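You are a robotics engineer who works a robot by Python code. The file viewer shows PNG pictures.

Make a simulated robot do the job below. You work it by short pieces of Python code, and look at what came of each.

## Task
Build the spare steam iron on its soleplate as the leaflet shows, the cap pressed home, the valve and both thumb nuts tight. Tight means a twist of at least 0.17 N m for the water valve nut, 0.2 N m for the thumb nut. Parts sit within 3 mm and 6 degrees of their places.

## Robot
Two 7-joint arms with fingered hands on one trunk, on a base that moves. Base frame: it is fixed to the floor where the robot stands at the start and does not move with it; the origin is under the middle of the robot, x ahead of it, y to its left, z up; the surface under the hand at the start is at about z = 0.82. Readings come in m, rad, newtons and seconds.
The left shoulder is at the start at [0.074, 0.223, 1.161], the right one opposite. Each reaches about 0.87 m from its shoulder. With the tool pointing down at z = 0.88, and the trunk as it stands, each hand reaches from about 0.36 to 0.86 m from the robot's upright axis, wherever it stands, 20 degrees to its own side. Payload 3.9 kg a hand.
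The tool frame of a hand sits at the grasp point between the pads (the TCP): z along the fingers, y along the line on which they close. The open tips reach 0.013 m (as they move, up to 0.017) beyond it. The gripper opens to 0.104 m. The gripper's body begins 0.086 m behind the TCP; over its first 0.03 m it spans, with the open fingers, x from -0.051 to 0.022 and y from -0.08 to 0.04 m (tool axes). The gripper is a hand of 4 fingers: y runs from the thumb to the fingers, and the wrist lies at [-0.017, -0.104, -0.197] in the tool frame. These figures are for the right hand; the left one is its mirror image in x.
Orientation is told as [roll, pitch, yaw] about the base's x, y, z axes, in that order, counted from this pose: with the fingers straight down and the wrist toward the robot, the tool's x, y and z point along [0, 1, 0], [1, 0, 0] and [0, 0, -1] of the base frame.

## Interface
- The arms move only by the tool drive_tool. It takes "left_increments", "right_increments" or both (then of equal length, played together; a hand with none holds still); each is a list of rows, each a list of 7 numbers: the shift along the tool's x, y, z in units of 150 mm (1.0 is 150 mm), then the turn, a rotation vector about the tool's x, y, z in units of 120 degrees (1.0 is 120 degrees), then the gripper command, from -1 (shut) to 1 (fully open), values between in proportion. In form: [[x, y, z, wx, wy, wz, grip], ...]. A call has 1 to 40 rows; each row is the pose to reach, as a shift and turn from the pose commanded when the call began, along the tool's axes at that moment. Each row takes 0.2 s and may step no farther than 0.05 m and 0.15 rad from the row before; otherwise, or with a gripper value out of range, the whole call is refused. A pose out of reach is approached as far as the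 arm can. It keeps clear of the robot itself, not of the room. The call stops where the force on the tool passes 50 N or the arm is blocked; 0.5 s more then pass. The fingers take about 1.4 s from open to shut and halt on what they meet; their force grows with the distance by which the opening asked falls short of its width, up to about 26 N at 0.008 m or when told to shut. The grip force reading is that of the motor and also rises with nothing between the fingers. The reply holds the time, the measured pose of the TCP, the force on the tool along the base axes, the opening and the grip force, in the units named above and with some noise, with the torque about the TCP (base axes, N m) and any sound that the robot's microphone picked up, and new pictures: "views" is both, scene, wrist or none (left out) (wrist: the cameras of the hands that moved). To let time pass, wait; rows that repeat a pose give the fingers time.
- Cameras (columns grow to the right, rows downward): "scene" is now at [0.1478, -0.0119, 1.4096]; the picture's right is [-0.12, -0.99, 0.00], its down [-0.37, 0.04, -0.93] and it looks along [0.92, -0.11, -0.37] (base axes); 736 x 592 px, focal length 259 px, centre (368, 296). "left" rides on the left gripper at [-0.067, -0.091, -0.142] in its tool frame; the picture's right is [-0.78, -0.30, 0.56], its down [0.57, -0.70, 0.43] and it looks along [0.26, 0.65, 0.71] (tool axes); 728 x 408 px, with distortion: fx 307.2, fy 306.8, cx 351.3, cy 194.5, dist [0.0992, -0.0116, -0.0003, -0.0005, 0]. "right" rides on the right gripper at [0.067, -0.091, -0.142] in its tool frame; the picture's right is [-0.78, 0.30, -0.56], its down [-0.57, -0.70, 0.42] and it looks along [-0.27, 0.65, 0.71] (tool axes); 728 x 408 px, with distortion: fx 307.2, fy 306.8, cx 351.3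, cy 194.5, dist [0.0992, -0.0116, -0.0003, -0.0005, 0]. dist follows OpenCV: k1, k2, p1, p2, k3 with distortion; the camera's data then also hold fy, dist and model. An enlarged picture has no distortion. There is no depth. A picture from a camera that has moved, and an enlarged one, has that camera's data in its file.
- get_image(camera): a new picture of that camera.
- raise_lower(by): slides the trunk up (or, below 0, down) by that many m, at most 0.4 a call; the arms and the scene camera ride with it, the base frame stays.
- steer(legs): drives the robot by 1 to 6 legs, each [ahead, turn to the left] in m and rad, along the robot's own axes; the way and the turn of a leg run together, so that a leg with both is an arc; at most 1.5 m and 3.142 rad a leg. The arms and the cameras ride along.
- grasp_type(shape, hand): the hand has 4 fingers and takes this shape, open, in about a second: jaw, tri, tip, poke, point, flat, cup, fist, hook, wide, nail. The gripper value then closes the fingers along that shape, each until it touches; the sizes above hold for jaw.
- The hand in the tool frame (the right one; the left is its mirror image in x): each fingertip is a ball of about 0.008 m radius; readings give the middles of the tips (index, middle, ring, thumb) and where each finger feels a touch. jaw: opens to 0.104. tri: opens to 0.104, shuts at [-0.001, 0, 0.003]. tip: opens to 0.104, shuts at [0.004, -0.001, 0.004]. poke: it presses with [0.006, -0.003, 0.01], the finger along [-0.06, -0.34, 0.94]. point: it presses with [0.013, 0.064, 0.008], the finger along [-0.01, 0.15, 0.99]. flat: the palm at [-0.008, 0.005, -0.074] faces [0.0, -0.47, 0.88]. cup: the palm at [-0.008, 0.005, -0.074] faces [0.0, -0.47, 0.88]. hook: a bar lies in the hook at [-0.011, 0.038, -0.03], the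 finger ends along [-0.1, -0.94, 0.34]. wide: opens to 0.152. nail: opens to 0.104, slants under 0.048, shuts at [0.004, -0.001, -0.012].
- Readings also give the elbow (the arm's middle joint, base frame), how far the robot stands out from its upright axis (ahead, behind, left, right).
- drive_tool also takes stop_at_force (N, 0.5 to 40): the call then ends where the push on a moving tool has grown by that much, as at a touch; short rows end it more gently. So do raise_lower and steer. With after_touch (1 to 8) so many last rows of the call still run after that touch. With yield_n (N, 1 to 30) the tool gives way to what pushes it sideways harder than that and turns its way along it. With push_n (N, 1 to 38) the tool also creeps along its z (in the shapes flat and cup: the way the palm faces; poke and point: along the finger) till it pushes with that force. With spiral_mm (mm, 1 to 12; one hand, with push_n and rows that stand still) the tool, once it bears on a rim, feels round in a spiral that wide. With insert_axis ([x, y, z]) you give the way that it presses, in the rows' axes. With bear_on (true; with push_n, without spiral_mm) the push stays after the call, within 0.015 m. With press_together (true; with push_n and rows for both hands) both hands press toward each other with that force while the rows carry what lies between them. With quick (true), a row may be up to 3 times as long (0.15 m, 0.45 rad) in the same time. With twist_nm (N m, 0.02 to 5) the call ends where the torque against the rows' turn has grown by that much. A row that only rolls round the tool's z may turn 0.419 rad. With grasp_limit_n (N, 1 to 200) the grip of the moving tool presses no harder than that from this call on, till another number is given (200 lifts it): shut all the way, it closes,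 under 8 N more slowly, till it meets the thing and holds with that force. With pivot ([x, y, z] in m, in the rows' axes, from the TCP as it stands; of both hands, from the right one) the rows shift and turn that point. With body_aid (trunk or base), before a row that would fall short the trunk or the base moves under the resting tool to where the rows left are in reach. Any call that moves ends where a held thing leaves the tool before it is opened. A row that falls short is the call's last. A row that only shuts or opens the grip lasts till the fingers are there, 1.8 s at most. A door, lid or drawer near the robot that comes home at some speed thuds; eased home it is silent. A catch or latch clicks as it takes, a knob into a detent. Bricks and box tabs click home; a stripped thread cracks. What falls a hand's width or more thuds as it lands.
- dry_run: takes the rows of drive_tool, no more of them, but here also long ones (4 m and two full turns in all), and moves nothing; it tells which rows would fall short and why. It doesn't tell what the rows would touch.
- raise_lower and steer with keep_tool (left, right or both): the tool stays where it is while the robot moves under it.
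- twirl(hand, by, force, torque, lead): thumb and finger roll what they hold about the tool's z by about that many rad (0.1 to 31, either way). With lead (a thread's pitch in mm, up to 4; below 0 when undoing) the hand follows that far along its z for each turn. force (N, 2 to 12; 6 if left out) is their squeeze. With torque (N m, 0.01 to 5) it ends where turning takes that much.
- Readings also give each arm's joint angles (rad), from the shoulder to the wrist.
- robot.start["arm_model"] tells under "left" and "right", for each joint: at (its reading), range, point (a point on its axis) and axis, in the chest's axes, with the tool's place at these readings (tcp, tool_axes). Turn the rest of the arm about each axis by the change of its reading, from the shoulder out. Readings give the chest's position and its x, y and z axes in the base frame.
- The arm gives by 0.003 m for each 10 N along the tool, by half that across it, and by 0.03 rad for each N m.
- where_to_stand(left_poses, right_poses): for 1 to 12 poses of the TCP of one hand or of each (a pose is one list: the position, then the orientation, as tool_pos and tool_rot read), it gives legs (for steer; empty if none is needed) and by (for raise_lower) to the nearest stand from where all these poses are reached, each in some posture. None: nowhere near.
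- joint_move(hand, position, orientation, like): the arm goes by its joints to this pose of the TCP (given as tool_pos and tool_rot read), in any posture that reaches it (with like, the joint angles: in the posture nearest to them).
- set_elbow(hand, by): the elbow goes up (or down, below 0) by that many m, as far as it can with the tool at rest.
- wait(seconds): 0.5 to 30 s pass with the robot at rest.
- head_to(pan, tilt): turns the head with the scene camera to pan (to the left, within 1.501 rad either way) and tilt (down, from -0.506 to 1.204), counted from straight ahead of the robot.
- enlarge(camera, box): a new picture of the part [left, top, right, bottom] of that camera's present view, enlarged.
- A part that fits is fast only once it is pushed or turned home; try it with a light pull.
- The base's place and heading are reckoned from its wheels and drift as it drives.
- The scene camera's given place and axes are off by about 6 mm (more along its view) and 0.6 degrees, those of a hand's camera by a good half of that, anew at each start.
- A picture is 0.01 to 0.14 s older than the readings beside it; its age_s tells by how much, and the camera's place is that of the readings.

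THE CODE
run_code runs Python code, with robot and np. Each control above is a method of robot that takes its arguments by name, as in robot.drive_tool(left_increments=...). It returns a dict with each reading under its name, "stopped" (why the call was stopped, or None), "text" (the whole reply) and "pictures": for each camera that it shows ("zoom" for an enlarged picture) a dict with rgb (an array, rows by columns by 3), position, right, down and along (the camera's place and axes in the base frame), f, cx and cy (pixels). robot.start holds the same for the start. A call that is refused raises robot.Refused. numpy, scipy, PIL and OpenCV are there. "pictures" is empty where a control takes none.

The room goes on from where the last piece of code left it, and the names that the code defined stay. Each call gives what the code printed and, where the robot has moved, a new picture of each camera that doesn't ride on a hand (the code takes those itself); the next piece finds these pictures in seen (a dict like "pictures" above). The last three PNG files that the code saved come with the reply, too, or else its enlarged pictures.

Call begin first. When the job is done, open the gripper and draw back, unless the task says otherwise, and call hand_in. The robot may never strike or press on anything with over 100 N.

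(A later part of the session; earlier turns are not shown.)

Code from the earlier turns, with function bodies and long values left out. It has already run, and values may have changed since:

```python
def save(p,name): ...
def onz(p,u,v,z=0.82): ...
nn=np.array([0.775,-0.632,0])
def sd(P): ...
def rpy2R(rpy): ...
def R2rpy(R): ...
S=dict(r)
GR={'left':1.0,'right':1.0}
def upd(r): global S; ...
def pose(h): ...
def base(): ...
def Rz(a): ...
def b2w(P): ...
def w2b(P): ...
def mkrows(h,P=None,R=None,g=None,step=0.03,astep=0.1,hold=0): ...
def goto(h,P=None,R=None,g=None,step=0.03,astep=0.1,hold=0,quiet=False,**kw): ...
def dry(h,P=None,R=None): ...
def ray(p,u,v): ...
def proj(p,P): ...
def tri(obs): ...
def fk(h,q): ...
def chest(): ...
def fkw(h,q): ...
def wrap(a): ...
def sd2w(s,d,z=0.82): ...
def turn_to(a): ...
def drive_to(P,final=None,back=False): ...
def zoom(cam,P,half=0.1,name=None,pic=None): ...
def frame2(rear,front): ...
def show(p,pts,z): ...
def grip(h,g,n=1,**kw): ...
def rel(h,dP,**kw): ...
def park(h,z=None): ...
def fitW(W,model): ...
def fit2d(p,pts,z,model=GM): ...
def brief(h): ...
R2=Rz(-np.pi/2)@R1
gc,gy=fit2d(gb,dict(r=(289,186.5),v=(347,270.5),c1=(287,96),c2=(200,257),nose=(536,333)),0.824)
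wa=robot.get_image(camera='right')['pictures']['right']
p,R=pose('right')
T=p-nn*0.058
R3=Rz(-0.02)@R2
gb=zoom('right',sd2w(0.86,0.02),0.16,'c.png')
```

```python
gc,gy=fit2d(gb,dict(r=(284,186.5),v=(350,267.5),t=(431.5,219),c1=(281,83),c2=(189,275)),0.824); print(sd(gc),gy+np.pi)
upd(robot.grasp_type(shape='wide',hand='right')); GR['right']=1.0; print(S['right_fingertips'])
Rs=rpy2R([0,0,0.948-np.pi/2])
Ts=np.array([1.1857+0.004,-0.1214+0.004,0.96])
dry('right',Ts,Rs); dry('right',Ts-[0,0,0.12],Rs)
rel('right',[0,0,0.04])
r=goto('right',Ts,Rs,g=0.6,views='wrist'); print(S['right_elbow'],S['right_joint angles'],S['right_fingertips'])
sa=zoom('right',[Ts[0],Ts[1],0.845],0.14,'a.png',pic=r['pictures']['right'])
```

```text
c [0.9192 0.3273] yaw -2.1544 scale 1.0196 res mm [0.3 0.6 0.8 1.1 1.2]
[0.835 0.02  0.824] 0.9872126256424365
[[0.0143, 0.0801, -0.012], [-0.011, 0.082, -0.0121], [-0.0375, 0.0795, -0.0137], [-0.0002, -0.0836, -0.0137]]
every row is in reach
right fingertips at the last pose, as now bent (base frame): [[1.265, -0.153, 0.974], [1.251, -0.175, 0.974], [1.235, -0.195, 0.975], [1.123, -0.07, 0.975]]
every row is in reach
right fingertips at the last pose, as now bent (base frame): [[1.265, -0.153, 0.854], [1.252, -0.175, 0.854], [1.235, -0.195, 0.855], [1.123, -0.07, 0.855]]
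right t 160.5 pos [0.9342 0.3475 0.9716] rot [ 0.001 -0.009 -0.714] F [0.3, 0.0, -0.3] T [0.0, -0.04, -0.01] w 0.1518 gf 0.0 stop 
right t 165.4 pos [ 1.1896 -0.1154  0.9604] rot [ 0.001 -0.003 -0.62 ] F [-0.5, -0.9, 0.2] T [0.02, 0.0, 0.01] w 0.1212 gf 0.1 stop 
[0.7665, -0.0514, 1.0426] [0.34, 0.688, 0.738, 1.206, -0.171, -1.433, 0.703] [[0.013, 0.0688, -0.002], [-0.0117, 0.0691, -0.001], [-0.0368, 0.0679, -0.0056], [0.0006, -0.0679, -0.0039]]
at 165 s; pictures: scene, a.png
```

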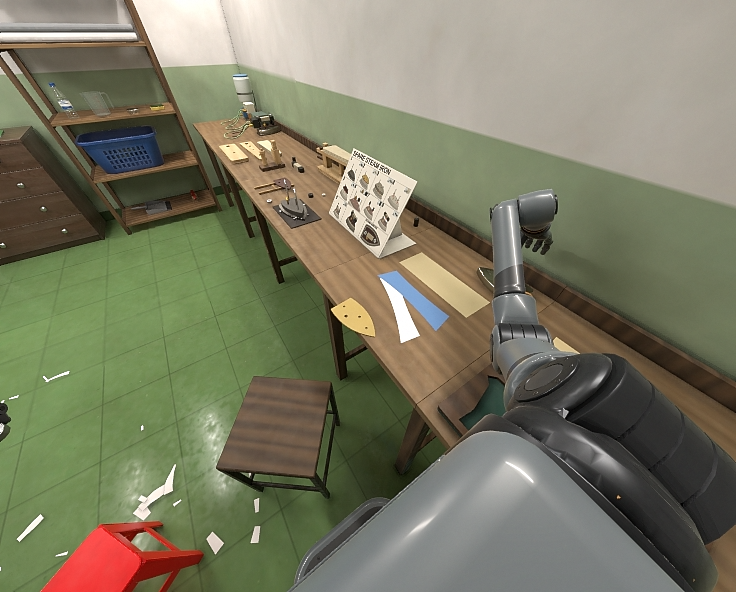

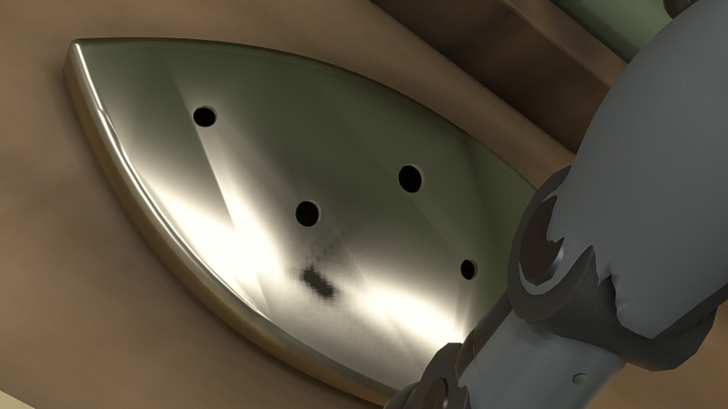

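```python
sc,sy=fit2d(sa,dict(f=(205.5,116),t=(308,213),v=(411.5,178),r=(470,269.5)),0.846)
print(sd(sc),[sd(onz(sa,*uv,0.82)) for uv in [(385,12),(575,153)]])
print(Rz(-sy)@(onz(sa,64,68,0.82)-sc),Rz(-sy)@(onz(sa,380,405,0.82)-sc),Rz(-sy)@(onz(sa,74,40,0.846)-sc))
Rs=rpy2R([0,0,sy-np.pi/2]); Ts=sc+Rz(sy)@[-0.006,0,0]
goto('right',[Ts[0],Ts[1],0.89],Rs,g=0.55)
r=goto('right',[Ts[0],Ts[1],0.845],Rs,step=0.005,stop_at_force=3,views='wrist'); print(S['right_fingertips'],S['right_elbow'])
z=zoom('right',pose('right')[0],0.14,'a.png',pic=r['pictures']['right'])
```

```text
c [ 1.1944 -0.1144] yaw 0.954 scale 1.0318 res mm [1.7 0.7 0.6 1.9]
[0.666 0.512 0.846] [array([0.69 , 0.605, 0.82 ]), array([0.568, 0.607, 0.82 ])]
[ 0.10651995  0.00092542 -0.026     ] [-0.05406261  0.05018642 -0.026     ] [1.06119496e-01 8.31324865e-05 0.00000000e+00]
right t 166.4 pos [ 1.1911 -0.1197  0.8903] rot [-0.001 -0.001 -0.62 ] F [1.2, 0.1, 0.1] T [0.01, 0.0, 0.01] w 0.1158 gf 0.0 stop 
right t 169.0 pos [ 1.1897 -0.1187  0.8528] rot [-0.001 -0.004 -0.617] F [-0.6, -0.6, 2.5] T [-0.07, -0.14, 0.02] w 0.1168 gf 0.0 stop stopped in row 10 (right hand): the force on the tool changed by as much as was asked; the
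   > right_touch: [[0.0129, 0.0648, 0.0047], -, -, -]
[[0.0128, 0.0661, -0.0014], [-0.011, 0.0672, 0.0001], [-0.0356, 0.0677, -0.0044], [-0.0002, -0.0668, -0.0022]] [0.7477, -0.0461, 1.0217]
at 169 s; pictures: scene, a.png
```

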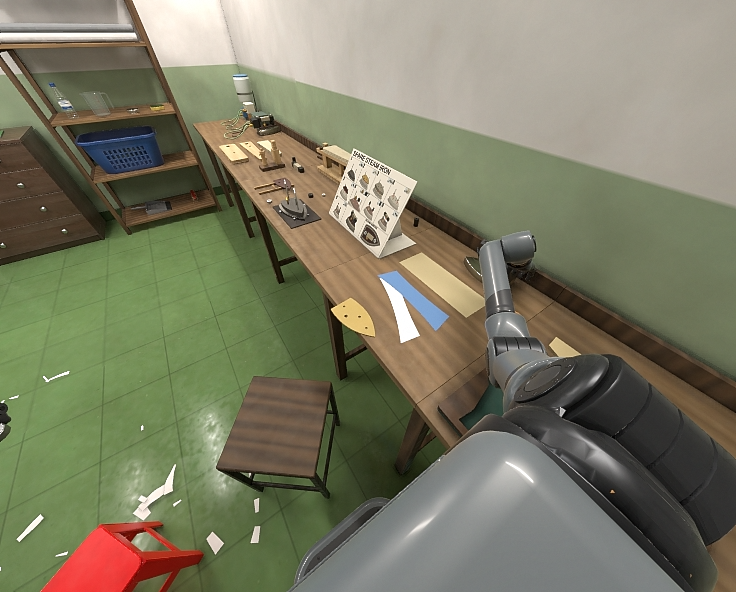

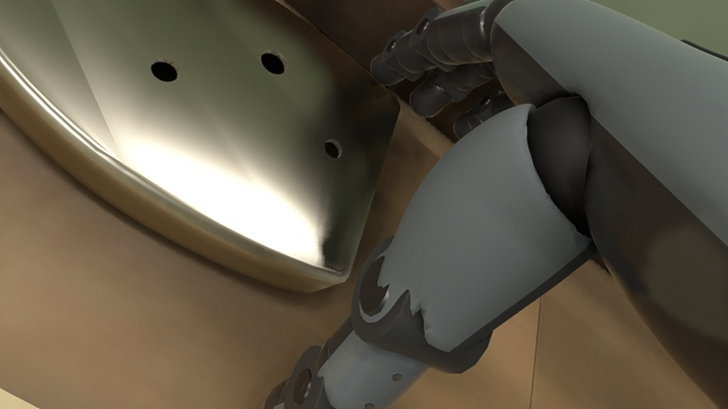

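```python
sb=z
for zz in (0.846,0.86):
    fit2d(sb,dict(t=(164,71),v=(273,63),r=(333,149)),zz)
for k,a,b in [('t',(308,213),(164,71)),('v',(411.5,178),(273,63)),('r',(470,269.5),(333,149))]:
    print(k,tri([(sa,*a),(sb,*b)]))
print({k:v for k,v in sb.items() if k!='rgb'})
w=robot.get_image(camera='right')['pictures']['right']; save(w,'a.png')
z=zoom('scene',sc,0.2,'b.png')
```

```text
c [ 1.248  -0.0671] yaw 0.9867 scale 1.0405 res mm [1.4 0.5 1.4]
c [ 1.2402 -0.0599] yaw 0.9867 scale 0.9423 res mm [2.  1.1 1.9]
t (array([ 1.16724108, -0.03167413,  0.98571238]), [0.018, 0.018])
v (array([ 1.17764927, -0.05240501,  0.96839075]), [0.0236, 0.0236])
r (array([ 1.16355813, -0.05706702,  0.97249049]), [0.0261, 0.0261])
{'position': array([ 1.1556, -0.0109,  0.9943]), 'right': array([-0.2111, -0.8022,  0.5584]), 'down': array([-0.902 , -0.0602, -0.4275]), 'along': array([ 0.3765, -0.5939, -0.711 ]), 'f': 475.5, 'cx': 363.3, 'cy': 111.7, 'age_s': 0.053}
at 169 s; pictures: a.png, b.png
```

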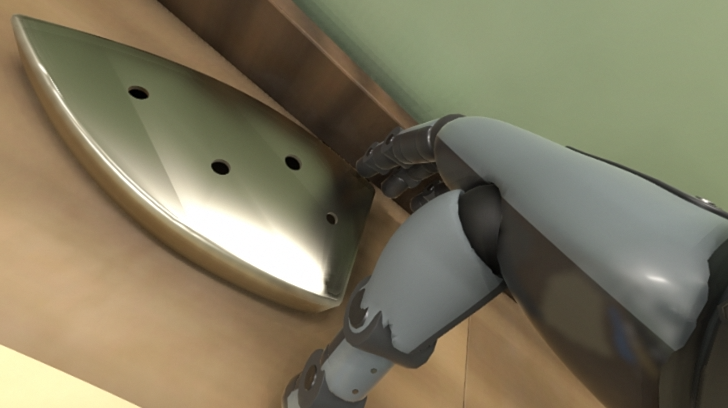

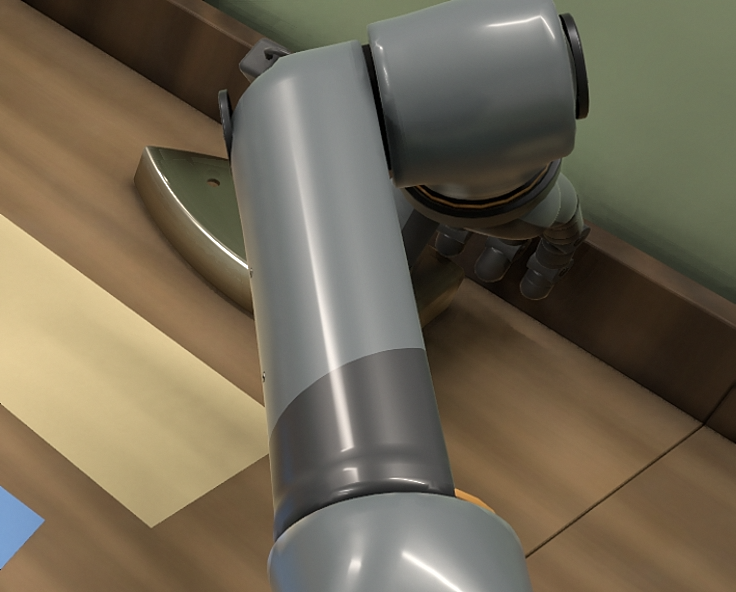

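```python
rel('right',[0,0,0.06],step=0.01)
sc=np.array([1.246,-0.066,0.85]); sy=0.987
Rs=rpy2R([0,0,sy-np.pi/2]); Ts=sc+Rz(sy)@[-0.006,0,0]
dry('right',[Ts[0],Ts[1],0.835],Rs)
r=goto('right',[Ts[0],Ts[1],0.93],Rs,views='wrist'); print(S['right_elbow'],S['right_joint angles'])
sa=zoom('right',[Ts[0],Ts[1],0.845],0.15,'a.png',pic=r['pictures']['right'])
```

```text
right t 170.8 pos [ 1.1899 -0.1209  0.9121] rot [-0.002  0.001 -0.62 ] F [0.6, 0.2, -0.3] T [0.01, -0.03, 0.0] w 0.1169 gf 0.2 stop 
every row is in reach
right fingertips at the last pose, as now bent (base frame): [[1.306, -0.095, 0.837], [1.294, -0.115, 0.836], [1.28, -0.136, 0.839], [1.188, -0.033, 0.838]]
right t 171.9 pos [ 1.2453 -0.0688  0.93  ] rot [ 0.001 -0.001 -0.577] F [0.2, 0.4, 0.0] T [-0.02, -0.01, -0.01] w 0.1169 gf 0.1 stop 
[0.7998, -0.0169, 1.0873] [0.553, 0.777, 0.59, 0.784, -0.187, -1.22, 0.782]
at 172 s; pictures: scene, a.png
```

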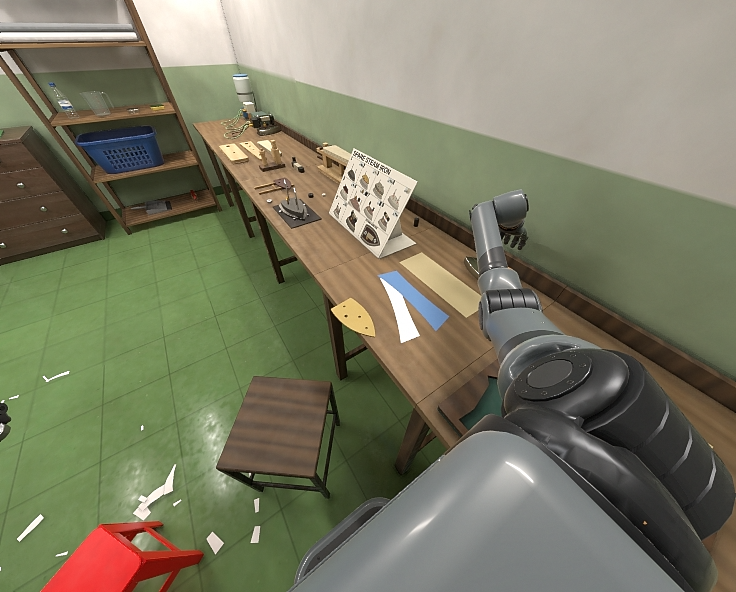

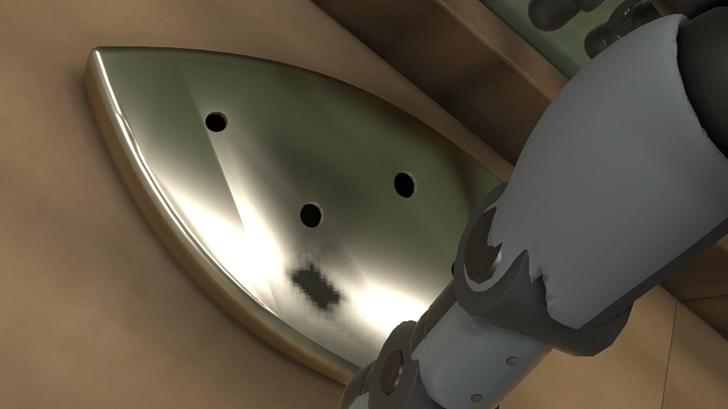

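```python
sc,sy=fit2d(sa,dict(f=(217,121.5),t=(312,215),v=(405.5,184)),0.85)
print(sd(sc),[sd(onz(sa,*uv,0.82)) for uv in [(330,17),(513,166)]])
Rs=rpy2R([0,0,sy-np.pi/2]); Ts=sc+Rz(sy)@[-0.008,0,0]
r=goto('right',[Ts[0],Ts[1],0.872],Rs,g=0.5,step=0.008,stop_at_force=3,views='wrist'); print(S['right_fingertips'])
sb=zoom('right',[Ts[0],Ts[1],0.845],0.15,'a.png',pic=r['pictures']['right'])
```

```text
c [ 1.2459 -0.0654] yaw 0.9796 scale 1.0075 res mm [0.3 0.3 0.2]
[0.737 0.521 0.85 ] [array([0.786, 0.604, 0.82 ]), array([0.66 , 0.605, 0.82 ])]
right t 174.5 pos [ 1.2414 -0.0735  0.8727] rot [-0.002  0.004 -0.594] F [0.2, 0.4, -0.8] T [0.02, -0.02, -0.01] w 0.1138 gf 0.0 stop 
[[0.0133, 0.0636, -0.0001], [-0.0116, 0.065, 0.0011], [-0.0349, 0.0645, -0.0033], [0.0, -0.0646, -0.0015]]
at 175 s; pictures: scene, a.png
```

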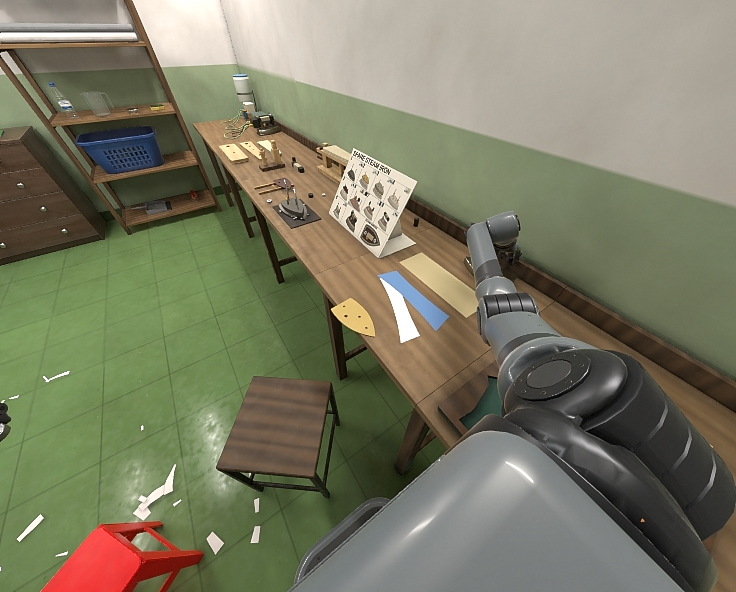

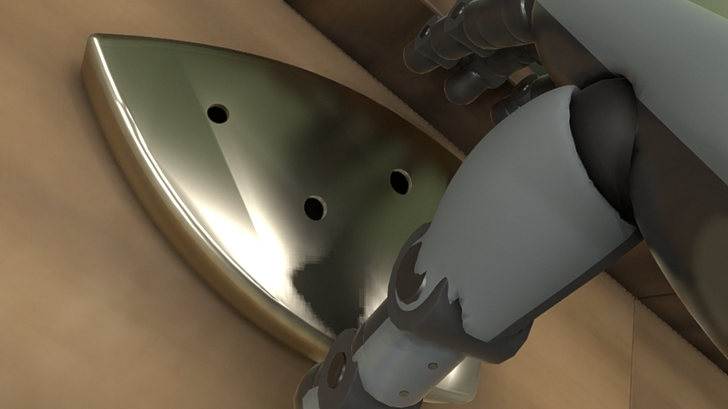

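```python
sc,sy=fit2d(sb,dict(f=(218.5,113),t=(316,208),v=(402,182)),0.85)
Ts=sc+Rz(sy)@[-0.008,0.002,0]
r=goto('right',[Ts[0],Ts[1],0.836],Rs,step=0.004,stop_at_force=3)
if not r['stopped']:
    grip('right',-1,2,grasp_limit_n=20); print(S['right_fingertips'])
    rel('right',[0,0,0.03],step=0.005,hold=4); print(S['right_fingertips'])
sb=zoom('right',pose('right')[0],0.18,'a.png')
```

```text
c [ 1.2463 -0.0644] yaw 0.9804 scale 1.0149 res mm [0.6 0.2 0.6]
right t 177.0 pos [ 1.2384 -0.0689  0.8363] rot [ 0.002 -0.003 -0.596] F [1.0, -0.6, 0.4] T [-0.02, -0.02, 0.02] w 0.1138 gf 0.0 stop 
   > right_touch: [[0.0109, 0.0525, -0.0115], -, -, -]
right t 178.5 pos [ 1.2387 -0.0687  0.837 ] rot [ 0.006 -0.008 -0.593] F [1.2, 0.2, 3.0] T [0.01, -0.03, 0.01] w 0.1006 gf 19.7 stop 
   > right_mean force: [-0.11, 0.03, 0.83]
   > right_touch: [[0.0123, 0.0518, -0.0111], [-0.0109, 0.054, 0.0038], [-0.0339, 0.0536, -0.0011], [0.0004, -0.0455, -0.011]]
[[0.0125, 0.0581, 0.0018], [-0.0109, 0.0588, 0.0042], [-0.0344, 0.0586, 0.0], [0.0011, -0.053, 0.0032]]
right t 181.2 pos [ 1.2396 -0.0696  0.8665] rot [ 0.004 -0.002 -0.595] F [-0.1, -0.4, -2.4] T [0.04, 0.02, 0.02] w 0.0997 gf 20.4 stop 
   > right_mean force: [0.26, -0.04, -1.43]
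   > right_touch: [[0.0109, 0.0517, -0.0092], [-0.0115, 0.0538, 0.0041], [-0.034, 0.0544, -0.0008], [-0.0001, -0.0449, -0.0101]]
[[0.0125, 0.0581, 0.0018], [-0.0109, 0.0588, 0.0042], [-0.0358, 0.0597, 0.0014], [0.0, -0.053, 0.003]]
at 181 s; pictures: scene, a.png
```

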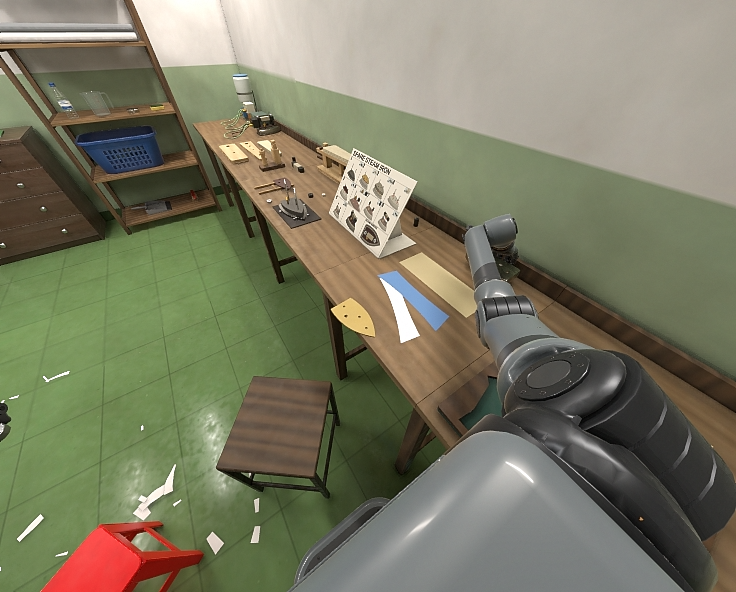

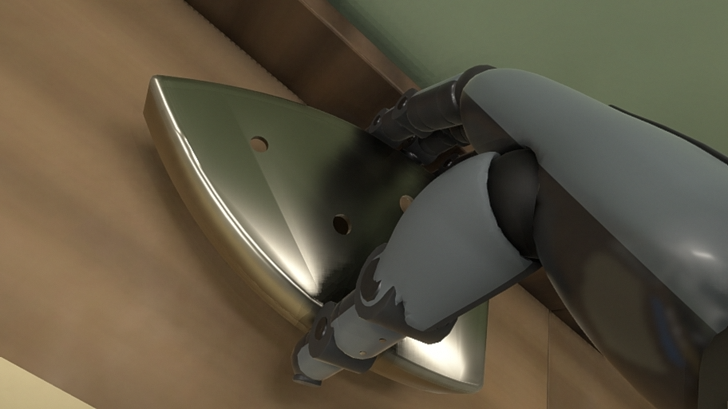

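```python
goto('right',sd2w(0.70,0.42,1.0),pose('right')[1],step=0.02)
Rv=rpy2R([0,0,0.6])
dry('right',sd2w(0.72,0.45,1.03),Rv)
r=goto('right',sd2w(0.72,0.45,1.03),Rv,step=0.02,astep=0.07,views='wrist'); print(S['right_elbow'])
save(r['pictures']['right'],'a.png')
z=zoom('right',sd2w(1.3,0.5),0.3,'b.png',pic=r['pictures']['right'])
```

```text
right t 183.5 pos [ 1.1441 -0.0319  0.9985] rot [ 0.004 -0.004 -0.595] F [-0.2, 0.5, -2.3] T [0.01, 0.03, 0.01] w 0.0993 gf 19.9 stop 
   > right_touch: [[0.0123, 0.0518, -0.0093], [-0.0106, 0.054, 0.0038], [-0.0338, 0.0543, -0.0022], [0.001, -0.0448, -0.0098]]
every row is in reach
right fingertips at the last pose, as now bent (base frame): [[1.222, 0.012, 1.029], [1.235, -0.007, 1.027], [1.249, -0.027, 1.03], [1.136, -0.061, 1.028]]
right t 187.6 pos [ 1.1809 -0.0323  1.0307] rot [0.004 0.002 0.603] F [-0.3, -0.9, -1.2] T [-0.01, 0.0, -0.02] w 0.1005 gf 19.2 stop 
   > right_touch: [[0.0131, 0.0517, -0.0079], [-0.0116, 0.0533, 0.0049], [-0.0342, 0.0546, -0.003], [0.0009, -0.0449, -0.0104]]
[0.7915, -0.0661, 1.0764]
at 188 s; pictures: scene, a.png, b.png
```

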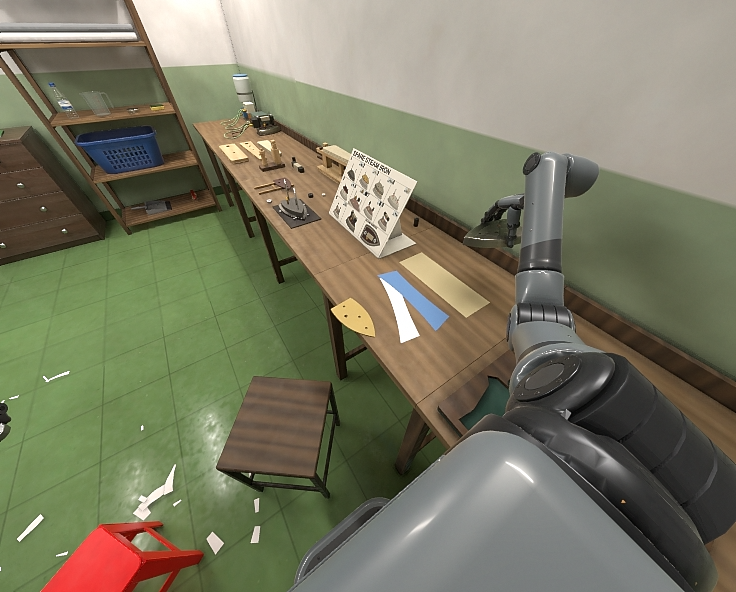

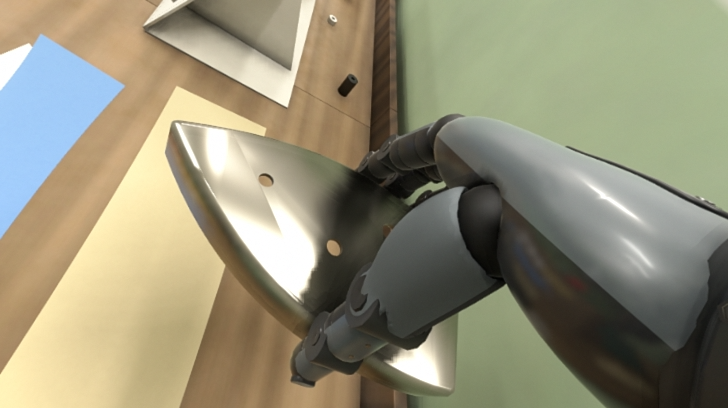

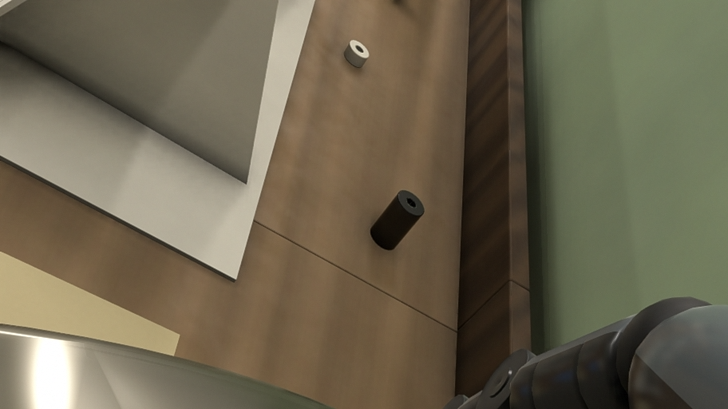

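```python
print('post',sd(onz(z,385,237,0.82)),'spacer',sd(onz(z,356,58,0.82)),'leaf base',sd(onz(z,236,280,0.82)),sd(onz(z,314,5,0.82)),sd(onz(z,247,183,0.82)))
Rv=rpy2R([0,-0.25,0.6])
r=goto('right',sd2w(0.76,0.46,1.05),Rv,step=0.02,astep=0.07,views='wrist'); print(S['right_elbow'])
save(r['pictures']['right'],'a.png')
zb=zoom('right',sd2w(1.35,0.48,0.86),0.3,'b.png',pic=r['pictures']['right'])
```

```text
post [1.147 0.536 0.82 ] spacer [1.339 0.49  0.82 ] leaf base [1.036 0.441 0.82 ] [1.372 0.445 0.82 ] [1.122 0.432 0.82 ]
right t 188.9 pos [ 1.2138 -0.0082  1.048 ] rot [ 0.001 -0.254  0.602] F [0.3, 0.8, -1.5] T [0.01, 0.02, -0.01] w 0.1005 gf 20.0 stop 
   > right_touch: [[0.0124, 0.0523, -0.008], [-0.0109, 0.0534, 0.0047], [-0.0341, 0.0543, -0.0021], [0.0008, -0.0448, -0.01]]
[0.7858, -0.0525, 1.0659]
at 189 s; pictures: scene, a.png, b.png
```

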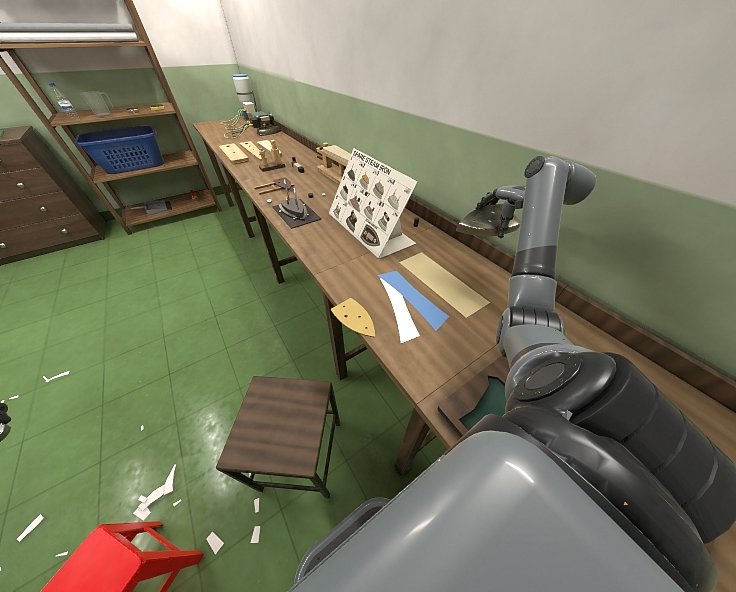

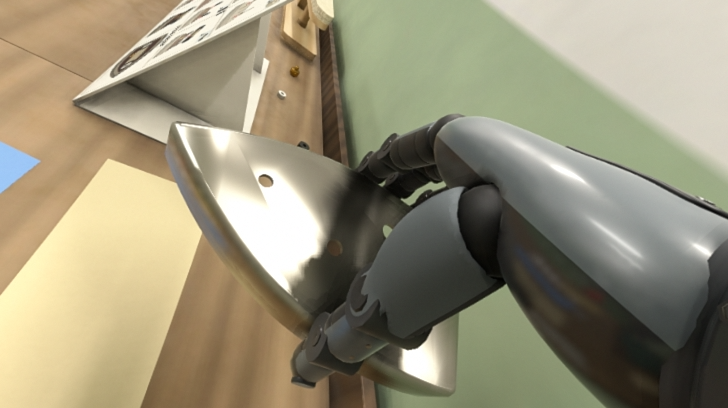

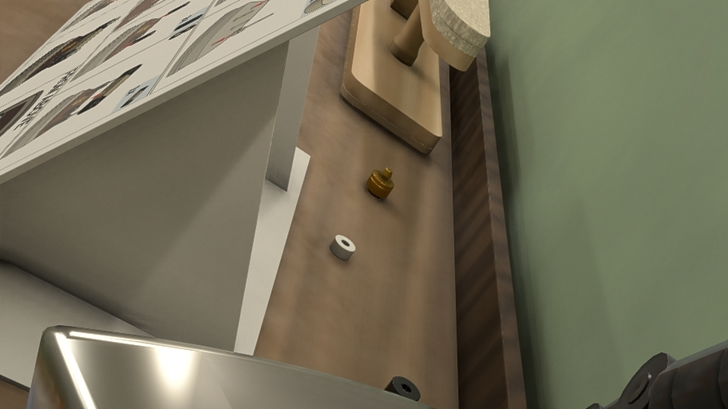

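```python
print('valve',sd(onz(zb,379,190,0.82)),'spacer',sd(onz(zb,342,252,0.82)),'board',sd(onz(zb,342,95,0.82)),sd(onz(zb,428,154,0.82)))
goto('right',sd2w(0.70,0.25,1.06),rpy2R([0,0,0.75]),step=0.02,astep=0.07)
goto('right',b2w([0.49,-0.28,1.08]),rpy2R([0,0,base()[2]]),step=0.02,astep=0.07)
upd(robot.raise_lower(by=0.12))
upd(robot.set_elbow(hand='left',by=-0.35))
print(S['left_elbow'],S['right_elbow'],S['stands out'],S['left_joint angles'],S['right_joint angles'])
upd(robot.head_to(pan=0,tilt=0.9))
drive_to(sd2w(0.18,-1.5),final=0.887)
brief('left');brief('right')
```

```text
valve [1.48  0.515 0.82 ] spacer [1.332 0.489 0.82 ] board [1.635 0.461 0.82 ] [1.638 0.567 0.82 ]
right t 191.6 pos [1.0121 0.0788 1.0635] rot [-0.004  0.004  0.751] F [0.3, -0.1, -1.5] T [-0.02, 0.01, 0.01] w 0.1005 gf 20.1 stop 
   > right_touch: [[0.0123, 0.0509, -0.0074], [-0.0107, 0.0536, 0.0047], [-0.0341, 0.0539, -0.0015], [-0.0003, -0.0449, -0.0099]]
right t 194.7 pos [0.8569 0.2776 1.0788] rot [-0.001  0.002  0.891] F [0.3, -0.8, -1.9] T [0.01, -0.02, 0.01] w 0.0994 gf 19.8 stop 
   > right_touch: [[0.012, 0.052, -0.0066], [-0.0119, 0.0539, 0.0043], [-0.0332, 0.0537, -0.0012], [0.0001, -0.0451, -0.01]]
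[0.001, 0.4313, 1.4815] [0.7542, -0.0616, 1.1548] [0.57, 0.235, 0.561, 0.493] [0.635, 2.087, -0.707, 2.499, 1.251, -0.771, 1.072] [0.244, 0.747, 0.017, 2.396, 0.674, -1.82, 0.583]
base [-0.6832  0.7979  0.899 ] sd [ 0.187 -1.52   0.   ]
left t 217.4 pos [-0.6178  1.3591  1.1984] rot [0.002 0.003 0.894] F [0.2, -0.3, -1.0] T [0.0, 0.0, 0.01] w 0.0216 gf 12.0 stop 
   > left_touch: [[-0.0083, 0.0122, 0.0037], -, -, [-0.0008, -0.0118, 0.003]]
right t 217.4 pos [-0.1534  1.0065  1.1977] rot [ 0.004 -0.005  0.9  ] F [-0.7, -0.3, -1.2] T [-0.03, 0.01, -0.04] w 0.0944 gf 19.8 stop 
   > right_touch: [[0.0116, 0.0523, -0.0061], [-0.0112, 0.0537, 0.0055], [-0.035, 0.0543, -0.0017], [-0.0003, -0.0439, -0.0092]]
at 217 s; pictures: scene
```

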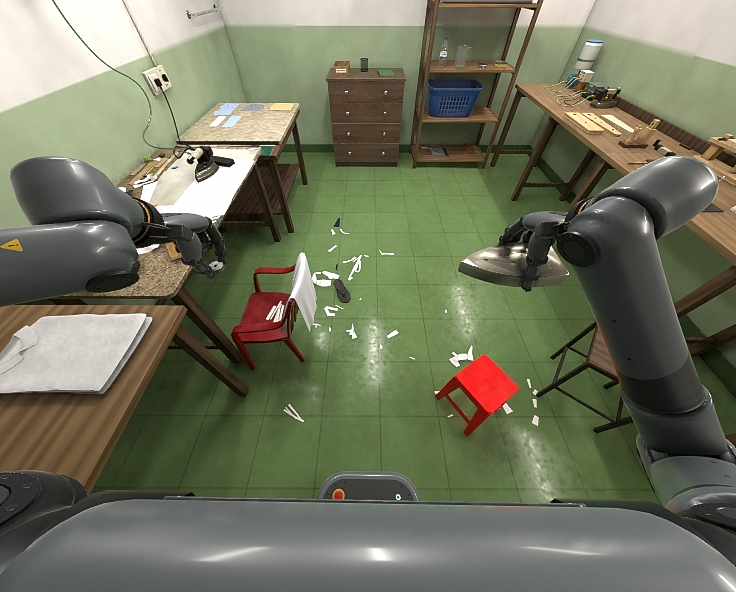

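```python
ps=seen['scene']
for n,(u,v) in dict(rs1=(437,400),rs2=(468,435),ch1=(302,361),slip=(345,300),ws=(522,360)).items(): print(n,w2b(onz(ps,u,v,0)).round(3),sd(onz(ps,u,v,0)))
print('cloth',w2b(onz(ps,316,300,0.5)).round(3),w2b(onz(ps,310,328,0.5)).round(3))
upd(robot.steer(legs=[[0.95,0]])); brief('right')
if not S['stopped']:
    drive_to(sd2w(1.55,-0.95),final=-0.684)
brief('right'); brief('left')
```

```text
rs1 [ 0.588 -0.403  0.   ] [ 0.78  -1.124  0.   ]
rs2 [ 0.407 -0.538  0.   ] [ 0.6   -0.986  0.   ]
ch1 [0.828 0.416 0.   ] [ 1.01  -1.946  0.   ]
slip [1.317 0.17  0.   ] [ 1.502 -1.706  0.   ]
ws [ 0.835 -0.985  0.   ] [ 1.034 -0.545  0.   ]
cloth [0.934 0.262 0.5  ] [0.768 0.269 0.5  ]
right t 223.0 pos [0.445  1.7584 1.1999] rot [ 0.001 -0.006  0.9  ] F [0.8, 0.3, -2.3] T [-0.01, -0.04, -0.01] w 0.0948 gf 20.3 stop 
   > right_touch: [[0.0121, 0.0516, -0.0046], [-0.011, 0.0539, 0.0051], [-0.0345, 0.0541, -0.0017], [0.0005, -0.045, -0.0082]]
base [ 0.6273  1.4858 -0.689 ] sd [ 1.548 -0.939  0.   ]
right t 234.9 pos [0.832  0.9558 1.2001] rot [ 0.004 -0.005 -0.686] F [-1.5, -0.3, -2.0] T [0.01, 0.02, 0.01] w 0.0952 gf 20.2 stop 
   > right_touch: [[0.0125, 0.052, -0.0053], [-0.0107, 0.0542, 0.0051], [-0.035, 0.0541, 0.0005], [-0.0008, -0.0436, -0.007]]
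left t 234.9 pos [1.1918 1.4156 1.1987] rot [ 0.     0.004 -0.692] F [-0.3, 0.4, 0.0] T [-0.01, 0.02, -0.02] w 0.0222 gf 12.2 stop 
   > left_touch: [[-0.0082, 0.0133, 0.0037], -, -, [-0.0011, -0.0124, 0.0019]]
at 235 s; pictures: scene
```

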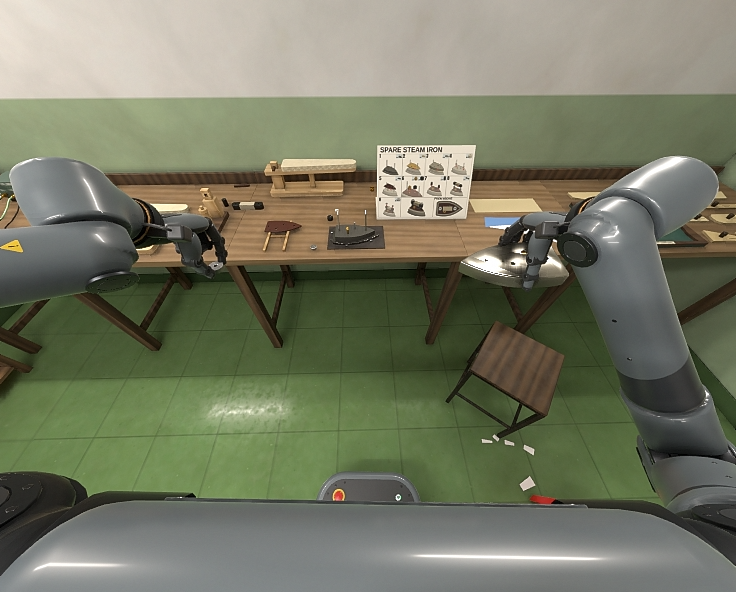

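```python
ps=seen['scene']
for n,(u,v,z) in dict(e1=(135,261,0.82),e2=(460,256,0.82),e3=(730,251,0.82),sole=(356,237,0.82),lfL=(377,220,0.82),lfR=(467,218,0.82),leg1=(278,346,0),leg2=(429,343,0),st=(448,400,0)).items(): print(n,sd(onz(ps,u,v,z)))
upd(robot.steer(legs=[[0.5,0]])); brief('right'); print(sd(np.array([*base()[:2],0])))
z=zoom('scene',sd2w(1.4,0.2),0.5,'a.png')
```

```text
e1 [ 2.483 -0.049  0.82 ]
e2 [ 1.171 -0.024  0.82 ]
e3 [0.041 0.003 0.82 ]
sole [1.599 0.098 0.82 ]
lfL [1.504 0.222 0.82 ]
lfR [1.08  0.236 0.82 ]
leg1 [ 2.142e+00 -2.000e-03  0.000e+00]
leg2 [1.14  0.017 0.   ]
st [ 1.085 -0.351  0.   ]
right t 238.5 pos [1.2175 0.6328 1.1983] rot [ 0.002 -0.003 -0.688] F [-0.6, -0.3, -1.1] T [-0.03, 0.02, -0.01] w 0.0957 gf 19.7 stop 
   > right_touch: [[0.0125, 0.0523, -0.005], [-0.0113, 0.0537, 0.0048], [-0.0362, 0.0536, -0.0003], [0.0006, -0.0432, -0.0057]]
[ 1.545 -0.435  0.   ]
at 238 s; pictures: scene, a.png
```

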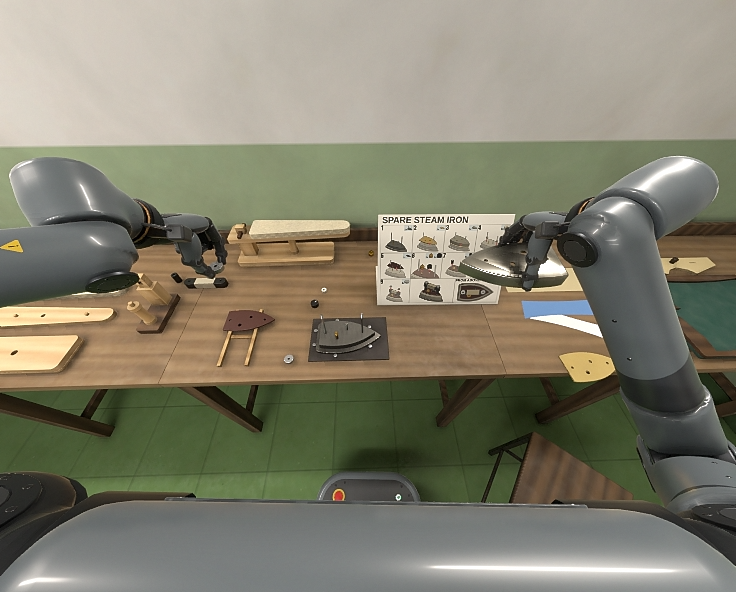

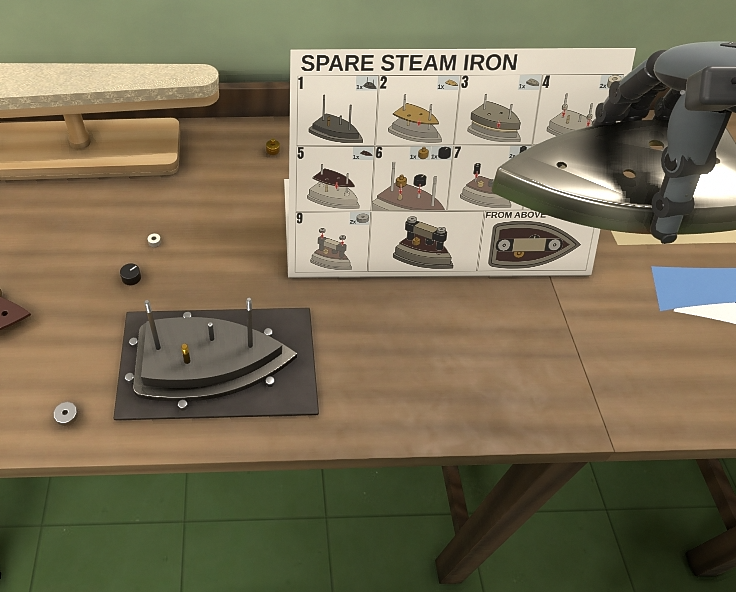

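```python
upd(robot.raise_lower(by=-0.12)); print(S['chest position'])
HD=base()[2]
Tp=sd2w(1.27,0.07,0.95)
goto('right',Tp+[0,0,0.03],rpy2R([0,0,HD+0.6]),step=0.02,astep=0.08); print(S['right_elbow'],S['right_joint angles'])
dry('right',Tp,rpy2R([0,0,HD+3.1]))
```

```text
[1.0152, 1.1633, 1.2295]
right t 242.6 pos [1.2326 0.633  0.9799] rot [-0.001  0.002 -0.095] F [-0.1, -1.3, -1.1] T [-0.02, 0.0, 0.0] w 0.095 gf 19.9 stop 
   > right_touch: [[0.0116, 0.052, -0.0039], [-0.0112, 0.0539, 0.0051], [-0.0358, 0.054, 0.0002], [-0.0002, -0.0455, -0.0056]]
[0.8451, 0.7668, 1.0187] [0.077, 0.726, 0.016, 2.222, 0.941, -1.473, -0.082]
every row is in reach
right fingertips at the last pose, as now bent (base frame): [[1.184, 0.661, 0.947], [1.198, 0.679, 0.944], [1.215, 0.697, 0.948], [1.274, 0.597, 0.947]]
at 243 s; pictures: scene
```

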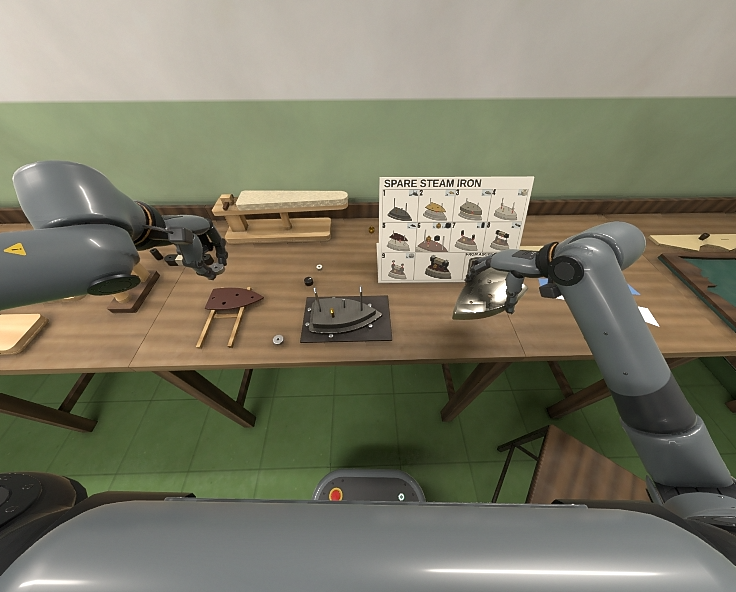

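```python
p2=seen['scene']
for a,b in [((377,145),(380,176.5)),((475,145),(533.5,176)),((377,220),(379,283))]:
    X,res=tri([(ps,*a),(p2,*b)]); print(sd(X),res)
Tp=sd2w(1.27,0.055,0.95)
goto('right',Tp,rpy2R([0,0,HD+1.8]),step=0.02,astep=0.09); print(S['right_elbow'],S['right_joint angles'])
goto('right',Tp,rpy2R([0,0,HD+3.1]),step=0.02,astep=0.09); print(S['right_elbow'],S['right_joint angles'])
z=zoom('scene',Tp,0.3,'a.png')
```

```text
[1.507 0.396 1.077] [0.0003, 0.0003]
[1.084 0.396 1.077] [0.0005, 0.0005]
[1.504 0.25  0.8  ] [0.0007, 0.0007]
right t 245.9 pos [1.2231 0.642  0.9497] rot [-0.002 -0.002  1.115] F [-0.1, 0.8, -1.3] T [-0.01, -0.02, 0.02] w 0.0955 gf 19.8 stop 
   > right_touch: [[0.0118, 0.0518, -0.0039], [-0.0106, 0.0551, 0.0053], [-0.0352, 0.0532, 0.0003], [0.0009, -0.0457, -0.0064]]
[0.8875, 0.7019, 1.0721] [0.379, 0.902, -0.155, 1.813, 1.658, -1.752, -1.199]
right t 249.4 pos [1.2227 0.6419 0.9499] rot [ 1.000e-03 -2.000e-03  2.409e+00] F [0.4, 0.0, -1.8] T [0.01, 0.03, -0.06] w 0.0918 gf 20.2 stop 
   > right_touch: [[0.0111, 0.0519, -0.0036], [-0.0117, 0.054, 0.0058], [-0.0354, 0.0528, -0.0007], [-0.0003, -0.0446, -0.0061]]
[0.9727, 0.6484, 1.2237] [1.19, 1.121, -1.239, 1.635, 2.002, -1.876, -2.304]
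at 249 s; pictures: scene, a.png
```

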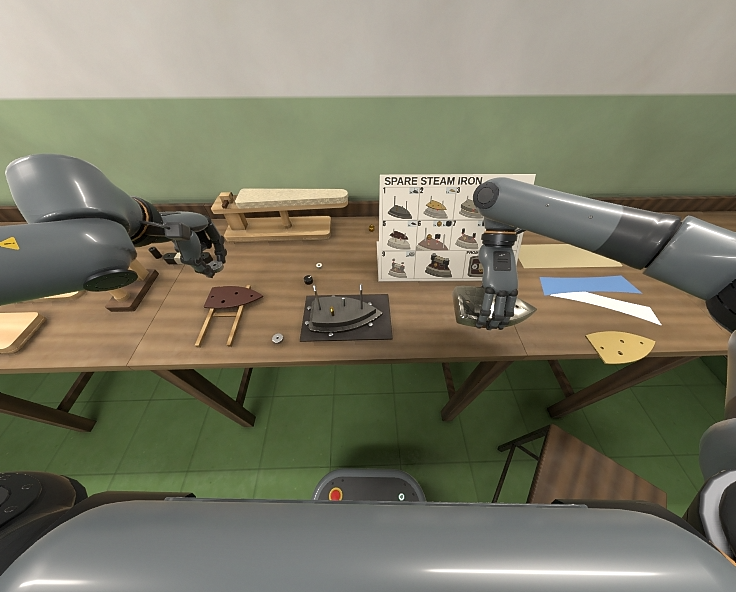

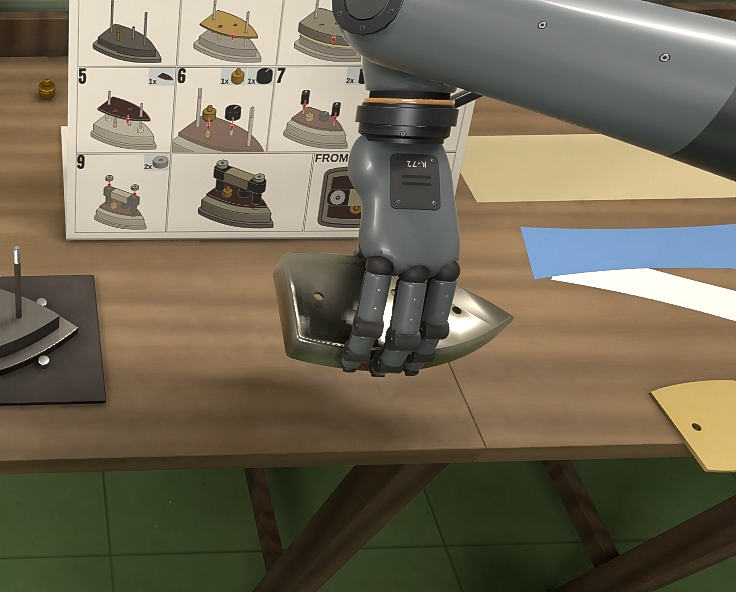

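```python
p,R=pose('right')
goto('right',[p[0],p[1],0.88],R,step=0.015,stop_at_force=5)
goto('right',[p[0],p[1],0.83],R,step=0.004,stop_at_force=4)
z=zoom('scene',[p[0],p[1],0.85],0.15,'a.png')
```

```text
right t 252.8 pos [1.2205 0.6419 0.8797] rot [-1.000e-03 -4.000e-03  2.409e+00] F [-0.1, 0.1, -2.6] T [-0.02, -0.02, 0.03] w 0.0921 gf 20.2 stop 
   > right_touch: [[0.0126, 0.0521, -0.004], [-0.011, 0.054, 0.0054], [-0.0347, 0.0527, 0.0], [0.0, -0.0451, -0.006]]
right t 255.8 pos [1.2228 0.6426 0.8423] rot [ 3.000e-03 -1.000e-03  2.409e+00] F [-0.2, -0.2, 0.5] T [-0.08, -0.01, 0.0] w 0.095 gf 19.9 stop stopped in row 12 (right hand): the force on the tool changed by as much as was asked; the
   > right_touch: [[0.0118, 0.0521, -0.0052], [-0.0113, 0.0538, 0.0055], [-0.0342, 0.0536, -0.0001], [0.0005, -0.0445, -0.0063]]
at 256 s; pictures: scene, a.png
```

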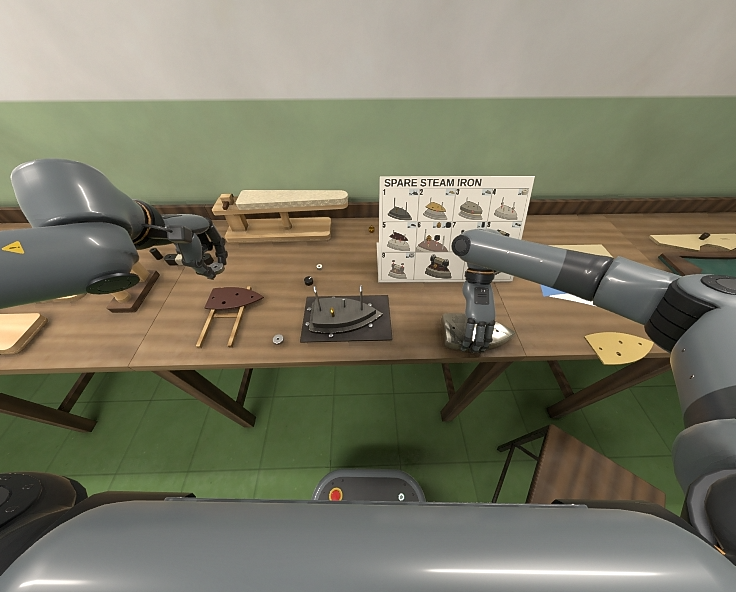

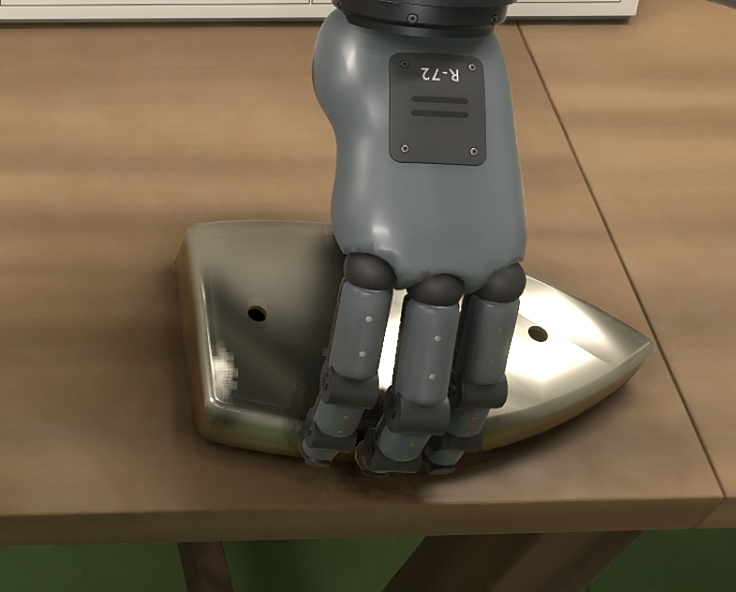

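```python
grip('right',0.65,2)
rel('right',[0,0,0.11],step=0.015)
p,R=pose('right')
goto('right',p,rpy2R([0,0,HD+1.6]),astep=0.12)
goto('right',sd2w(1.12,0.03,1.0),rpy2R([0,0,HD+0.2]),astep=0.12); print(S['right_elbow'],S['right_joint angles'])
upd(robot.head_to(pan=-0.2,tilt=0.6))
ps=robot.get_image(camera='scene')['pictures']['scene']
za=zoom('scene',sd2w(1.39,0.35,0.99),0.115,'a.png',pic=ps)
zb=zoom('scene',sd2w(1.2,0.35,0.99),0.115,'b.png',pic=ps)
zc=zoom('scene',sd2w(1.29,0.28,0.89),0.21,'c.png',pic=ps)
```

```text
right t 257.4 pos [1.2229 0.6425 0.842 ] rot [-1.000e-03 -4.000e-03  2.409e+00] F [0.2, -0.6, 0.2] T [0.01, -0.01, 0.04] w 0.1272 gf 0.1 stop 
   > right_mean force: [-0.04, -0.1, -0.02]
right t 259.5 pos [1.2238 0.6417 0.9529] rot [-1.000e-03 -2.000e-03  2.409e+00] F [0.4, 0.2, -0.1] T [-0.01, -0.01, 0.01] w 0.1268 gf 0.0 stop 
right t 262.5 pos [1.2217 0.643  0.9534] rot [-0.004  0.005  0.905] F [0.1, 0.5, -0.2] T [0.01, 0.03, 0.01] w 0.1268 gf 0.1 stop 
right t 265.4 pos [1.1108 0.5399 0.9983] rot [ 0.004 -0.003 -0.483] F [-0.1, 0.2, -0.8] T [0.01, 0.01, 0.0] w 0.1268 gf 0.0 stop 
[0.7505, 0.7539, 1.3526] [0.833, 2.138, -1.244, 2.288, 1.506, -0.396, 0.356]
at 267 s; pictures: scene, a.png, b.png, c.png
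```

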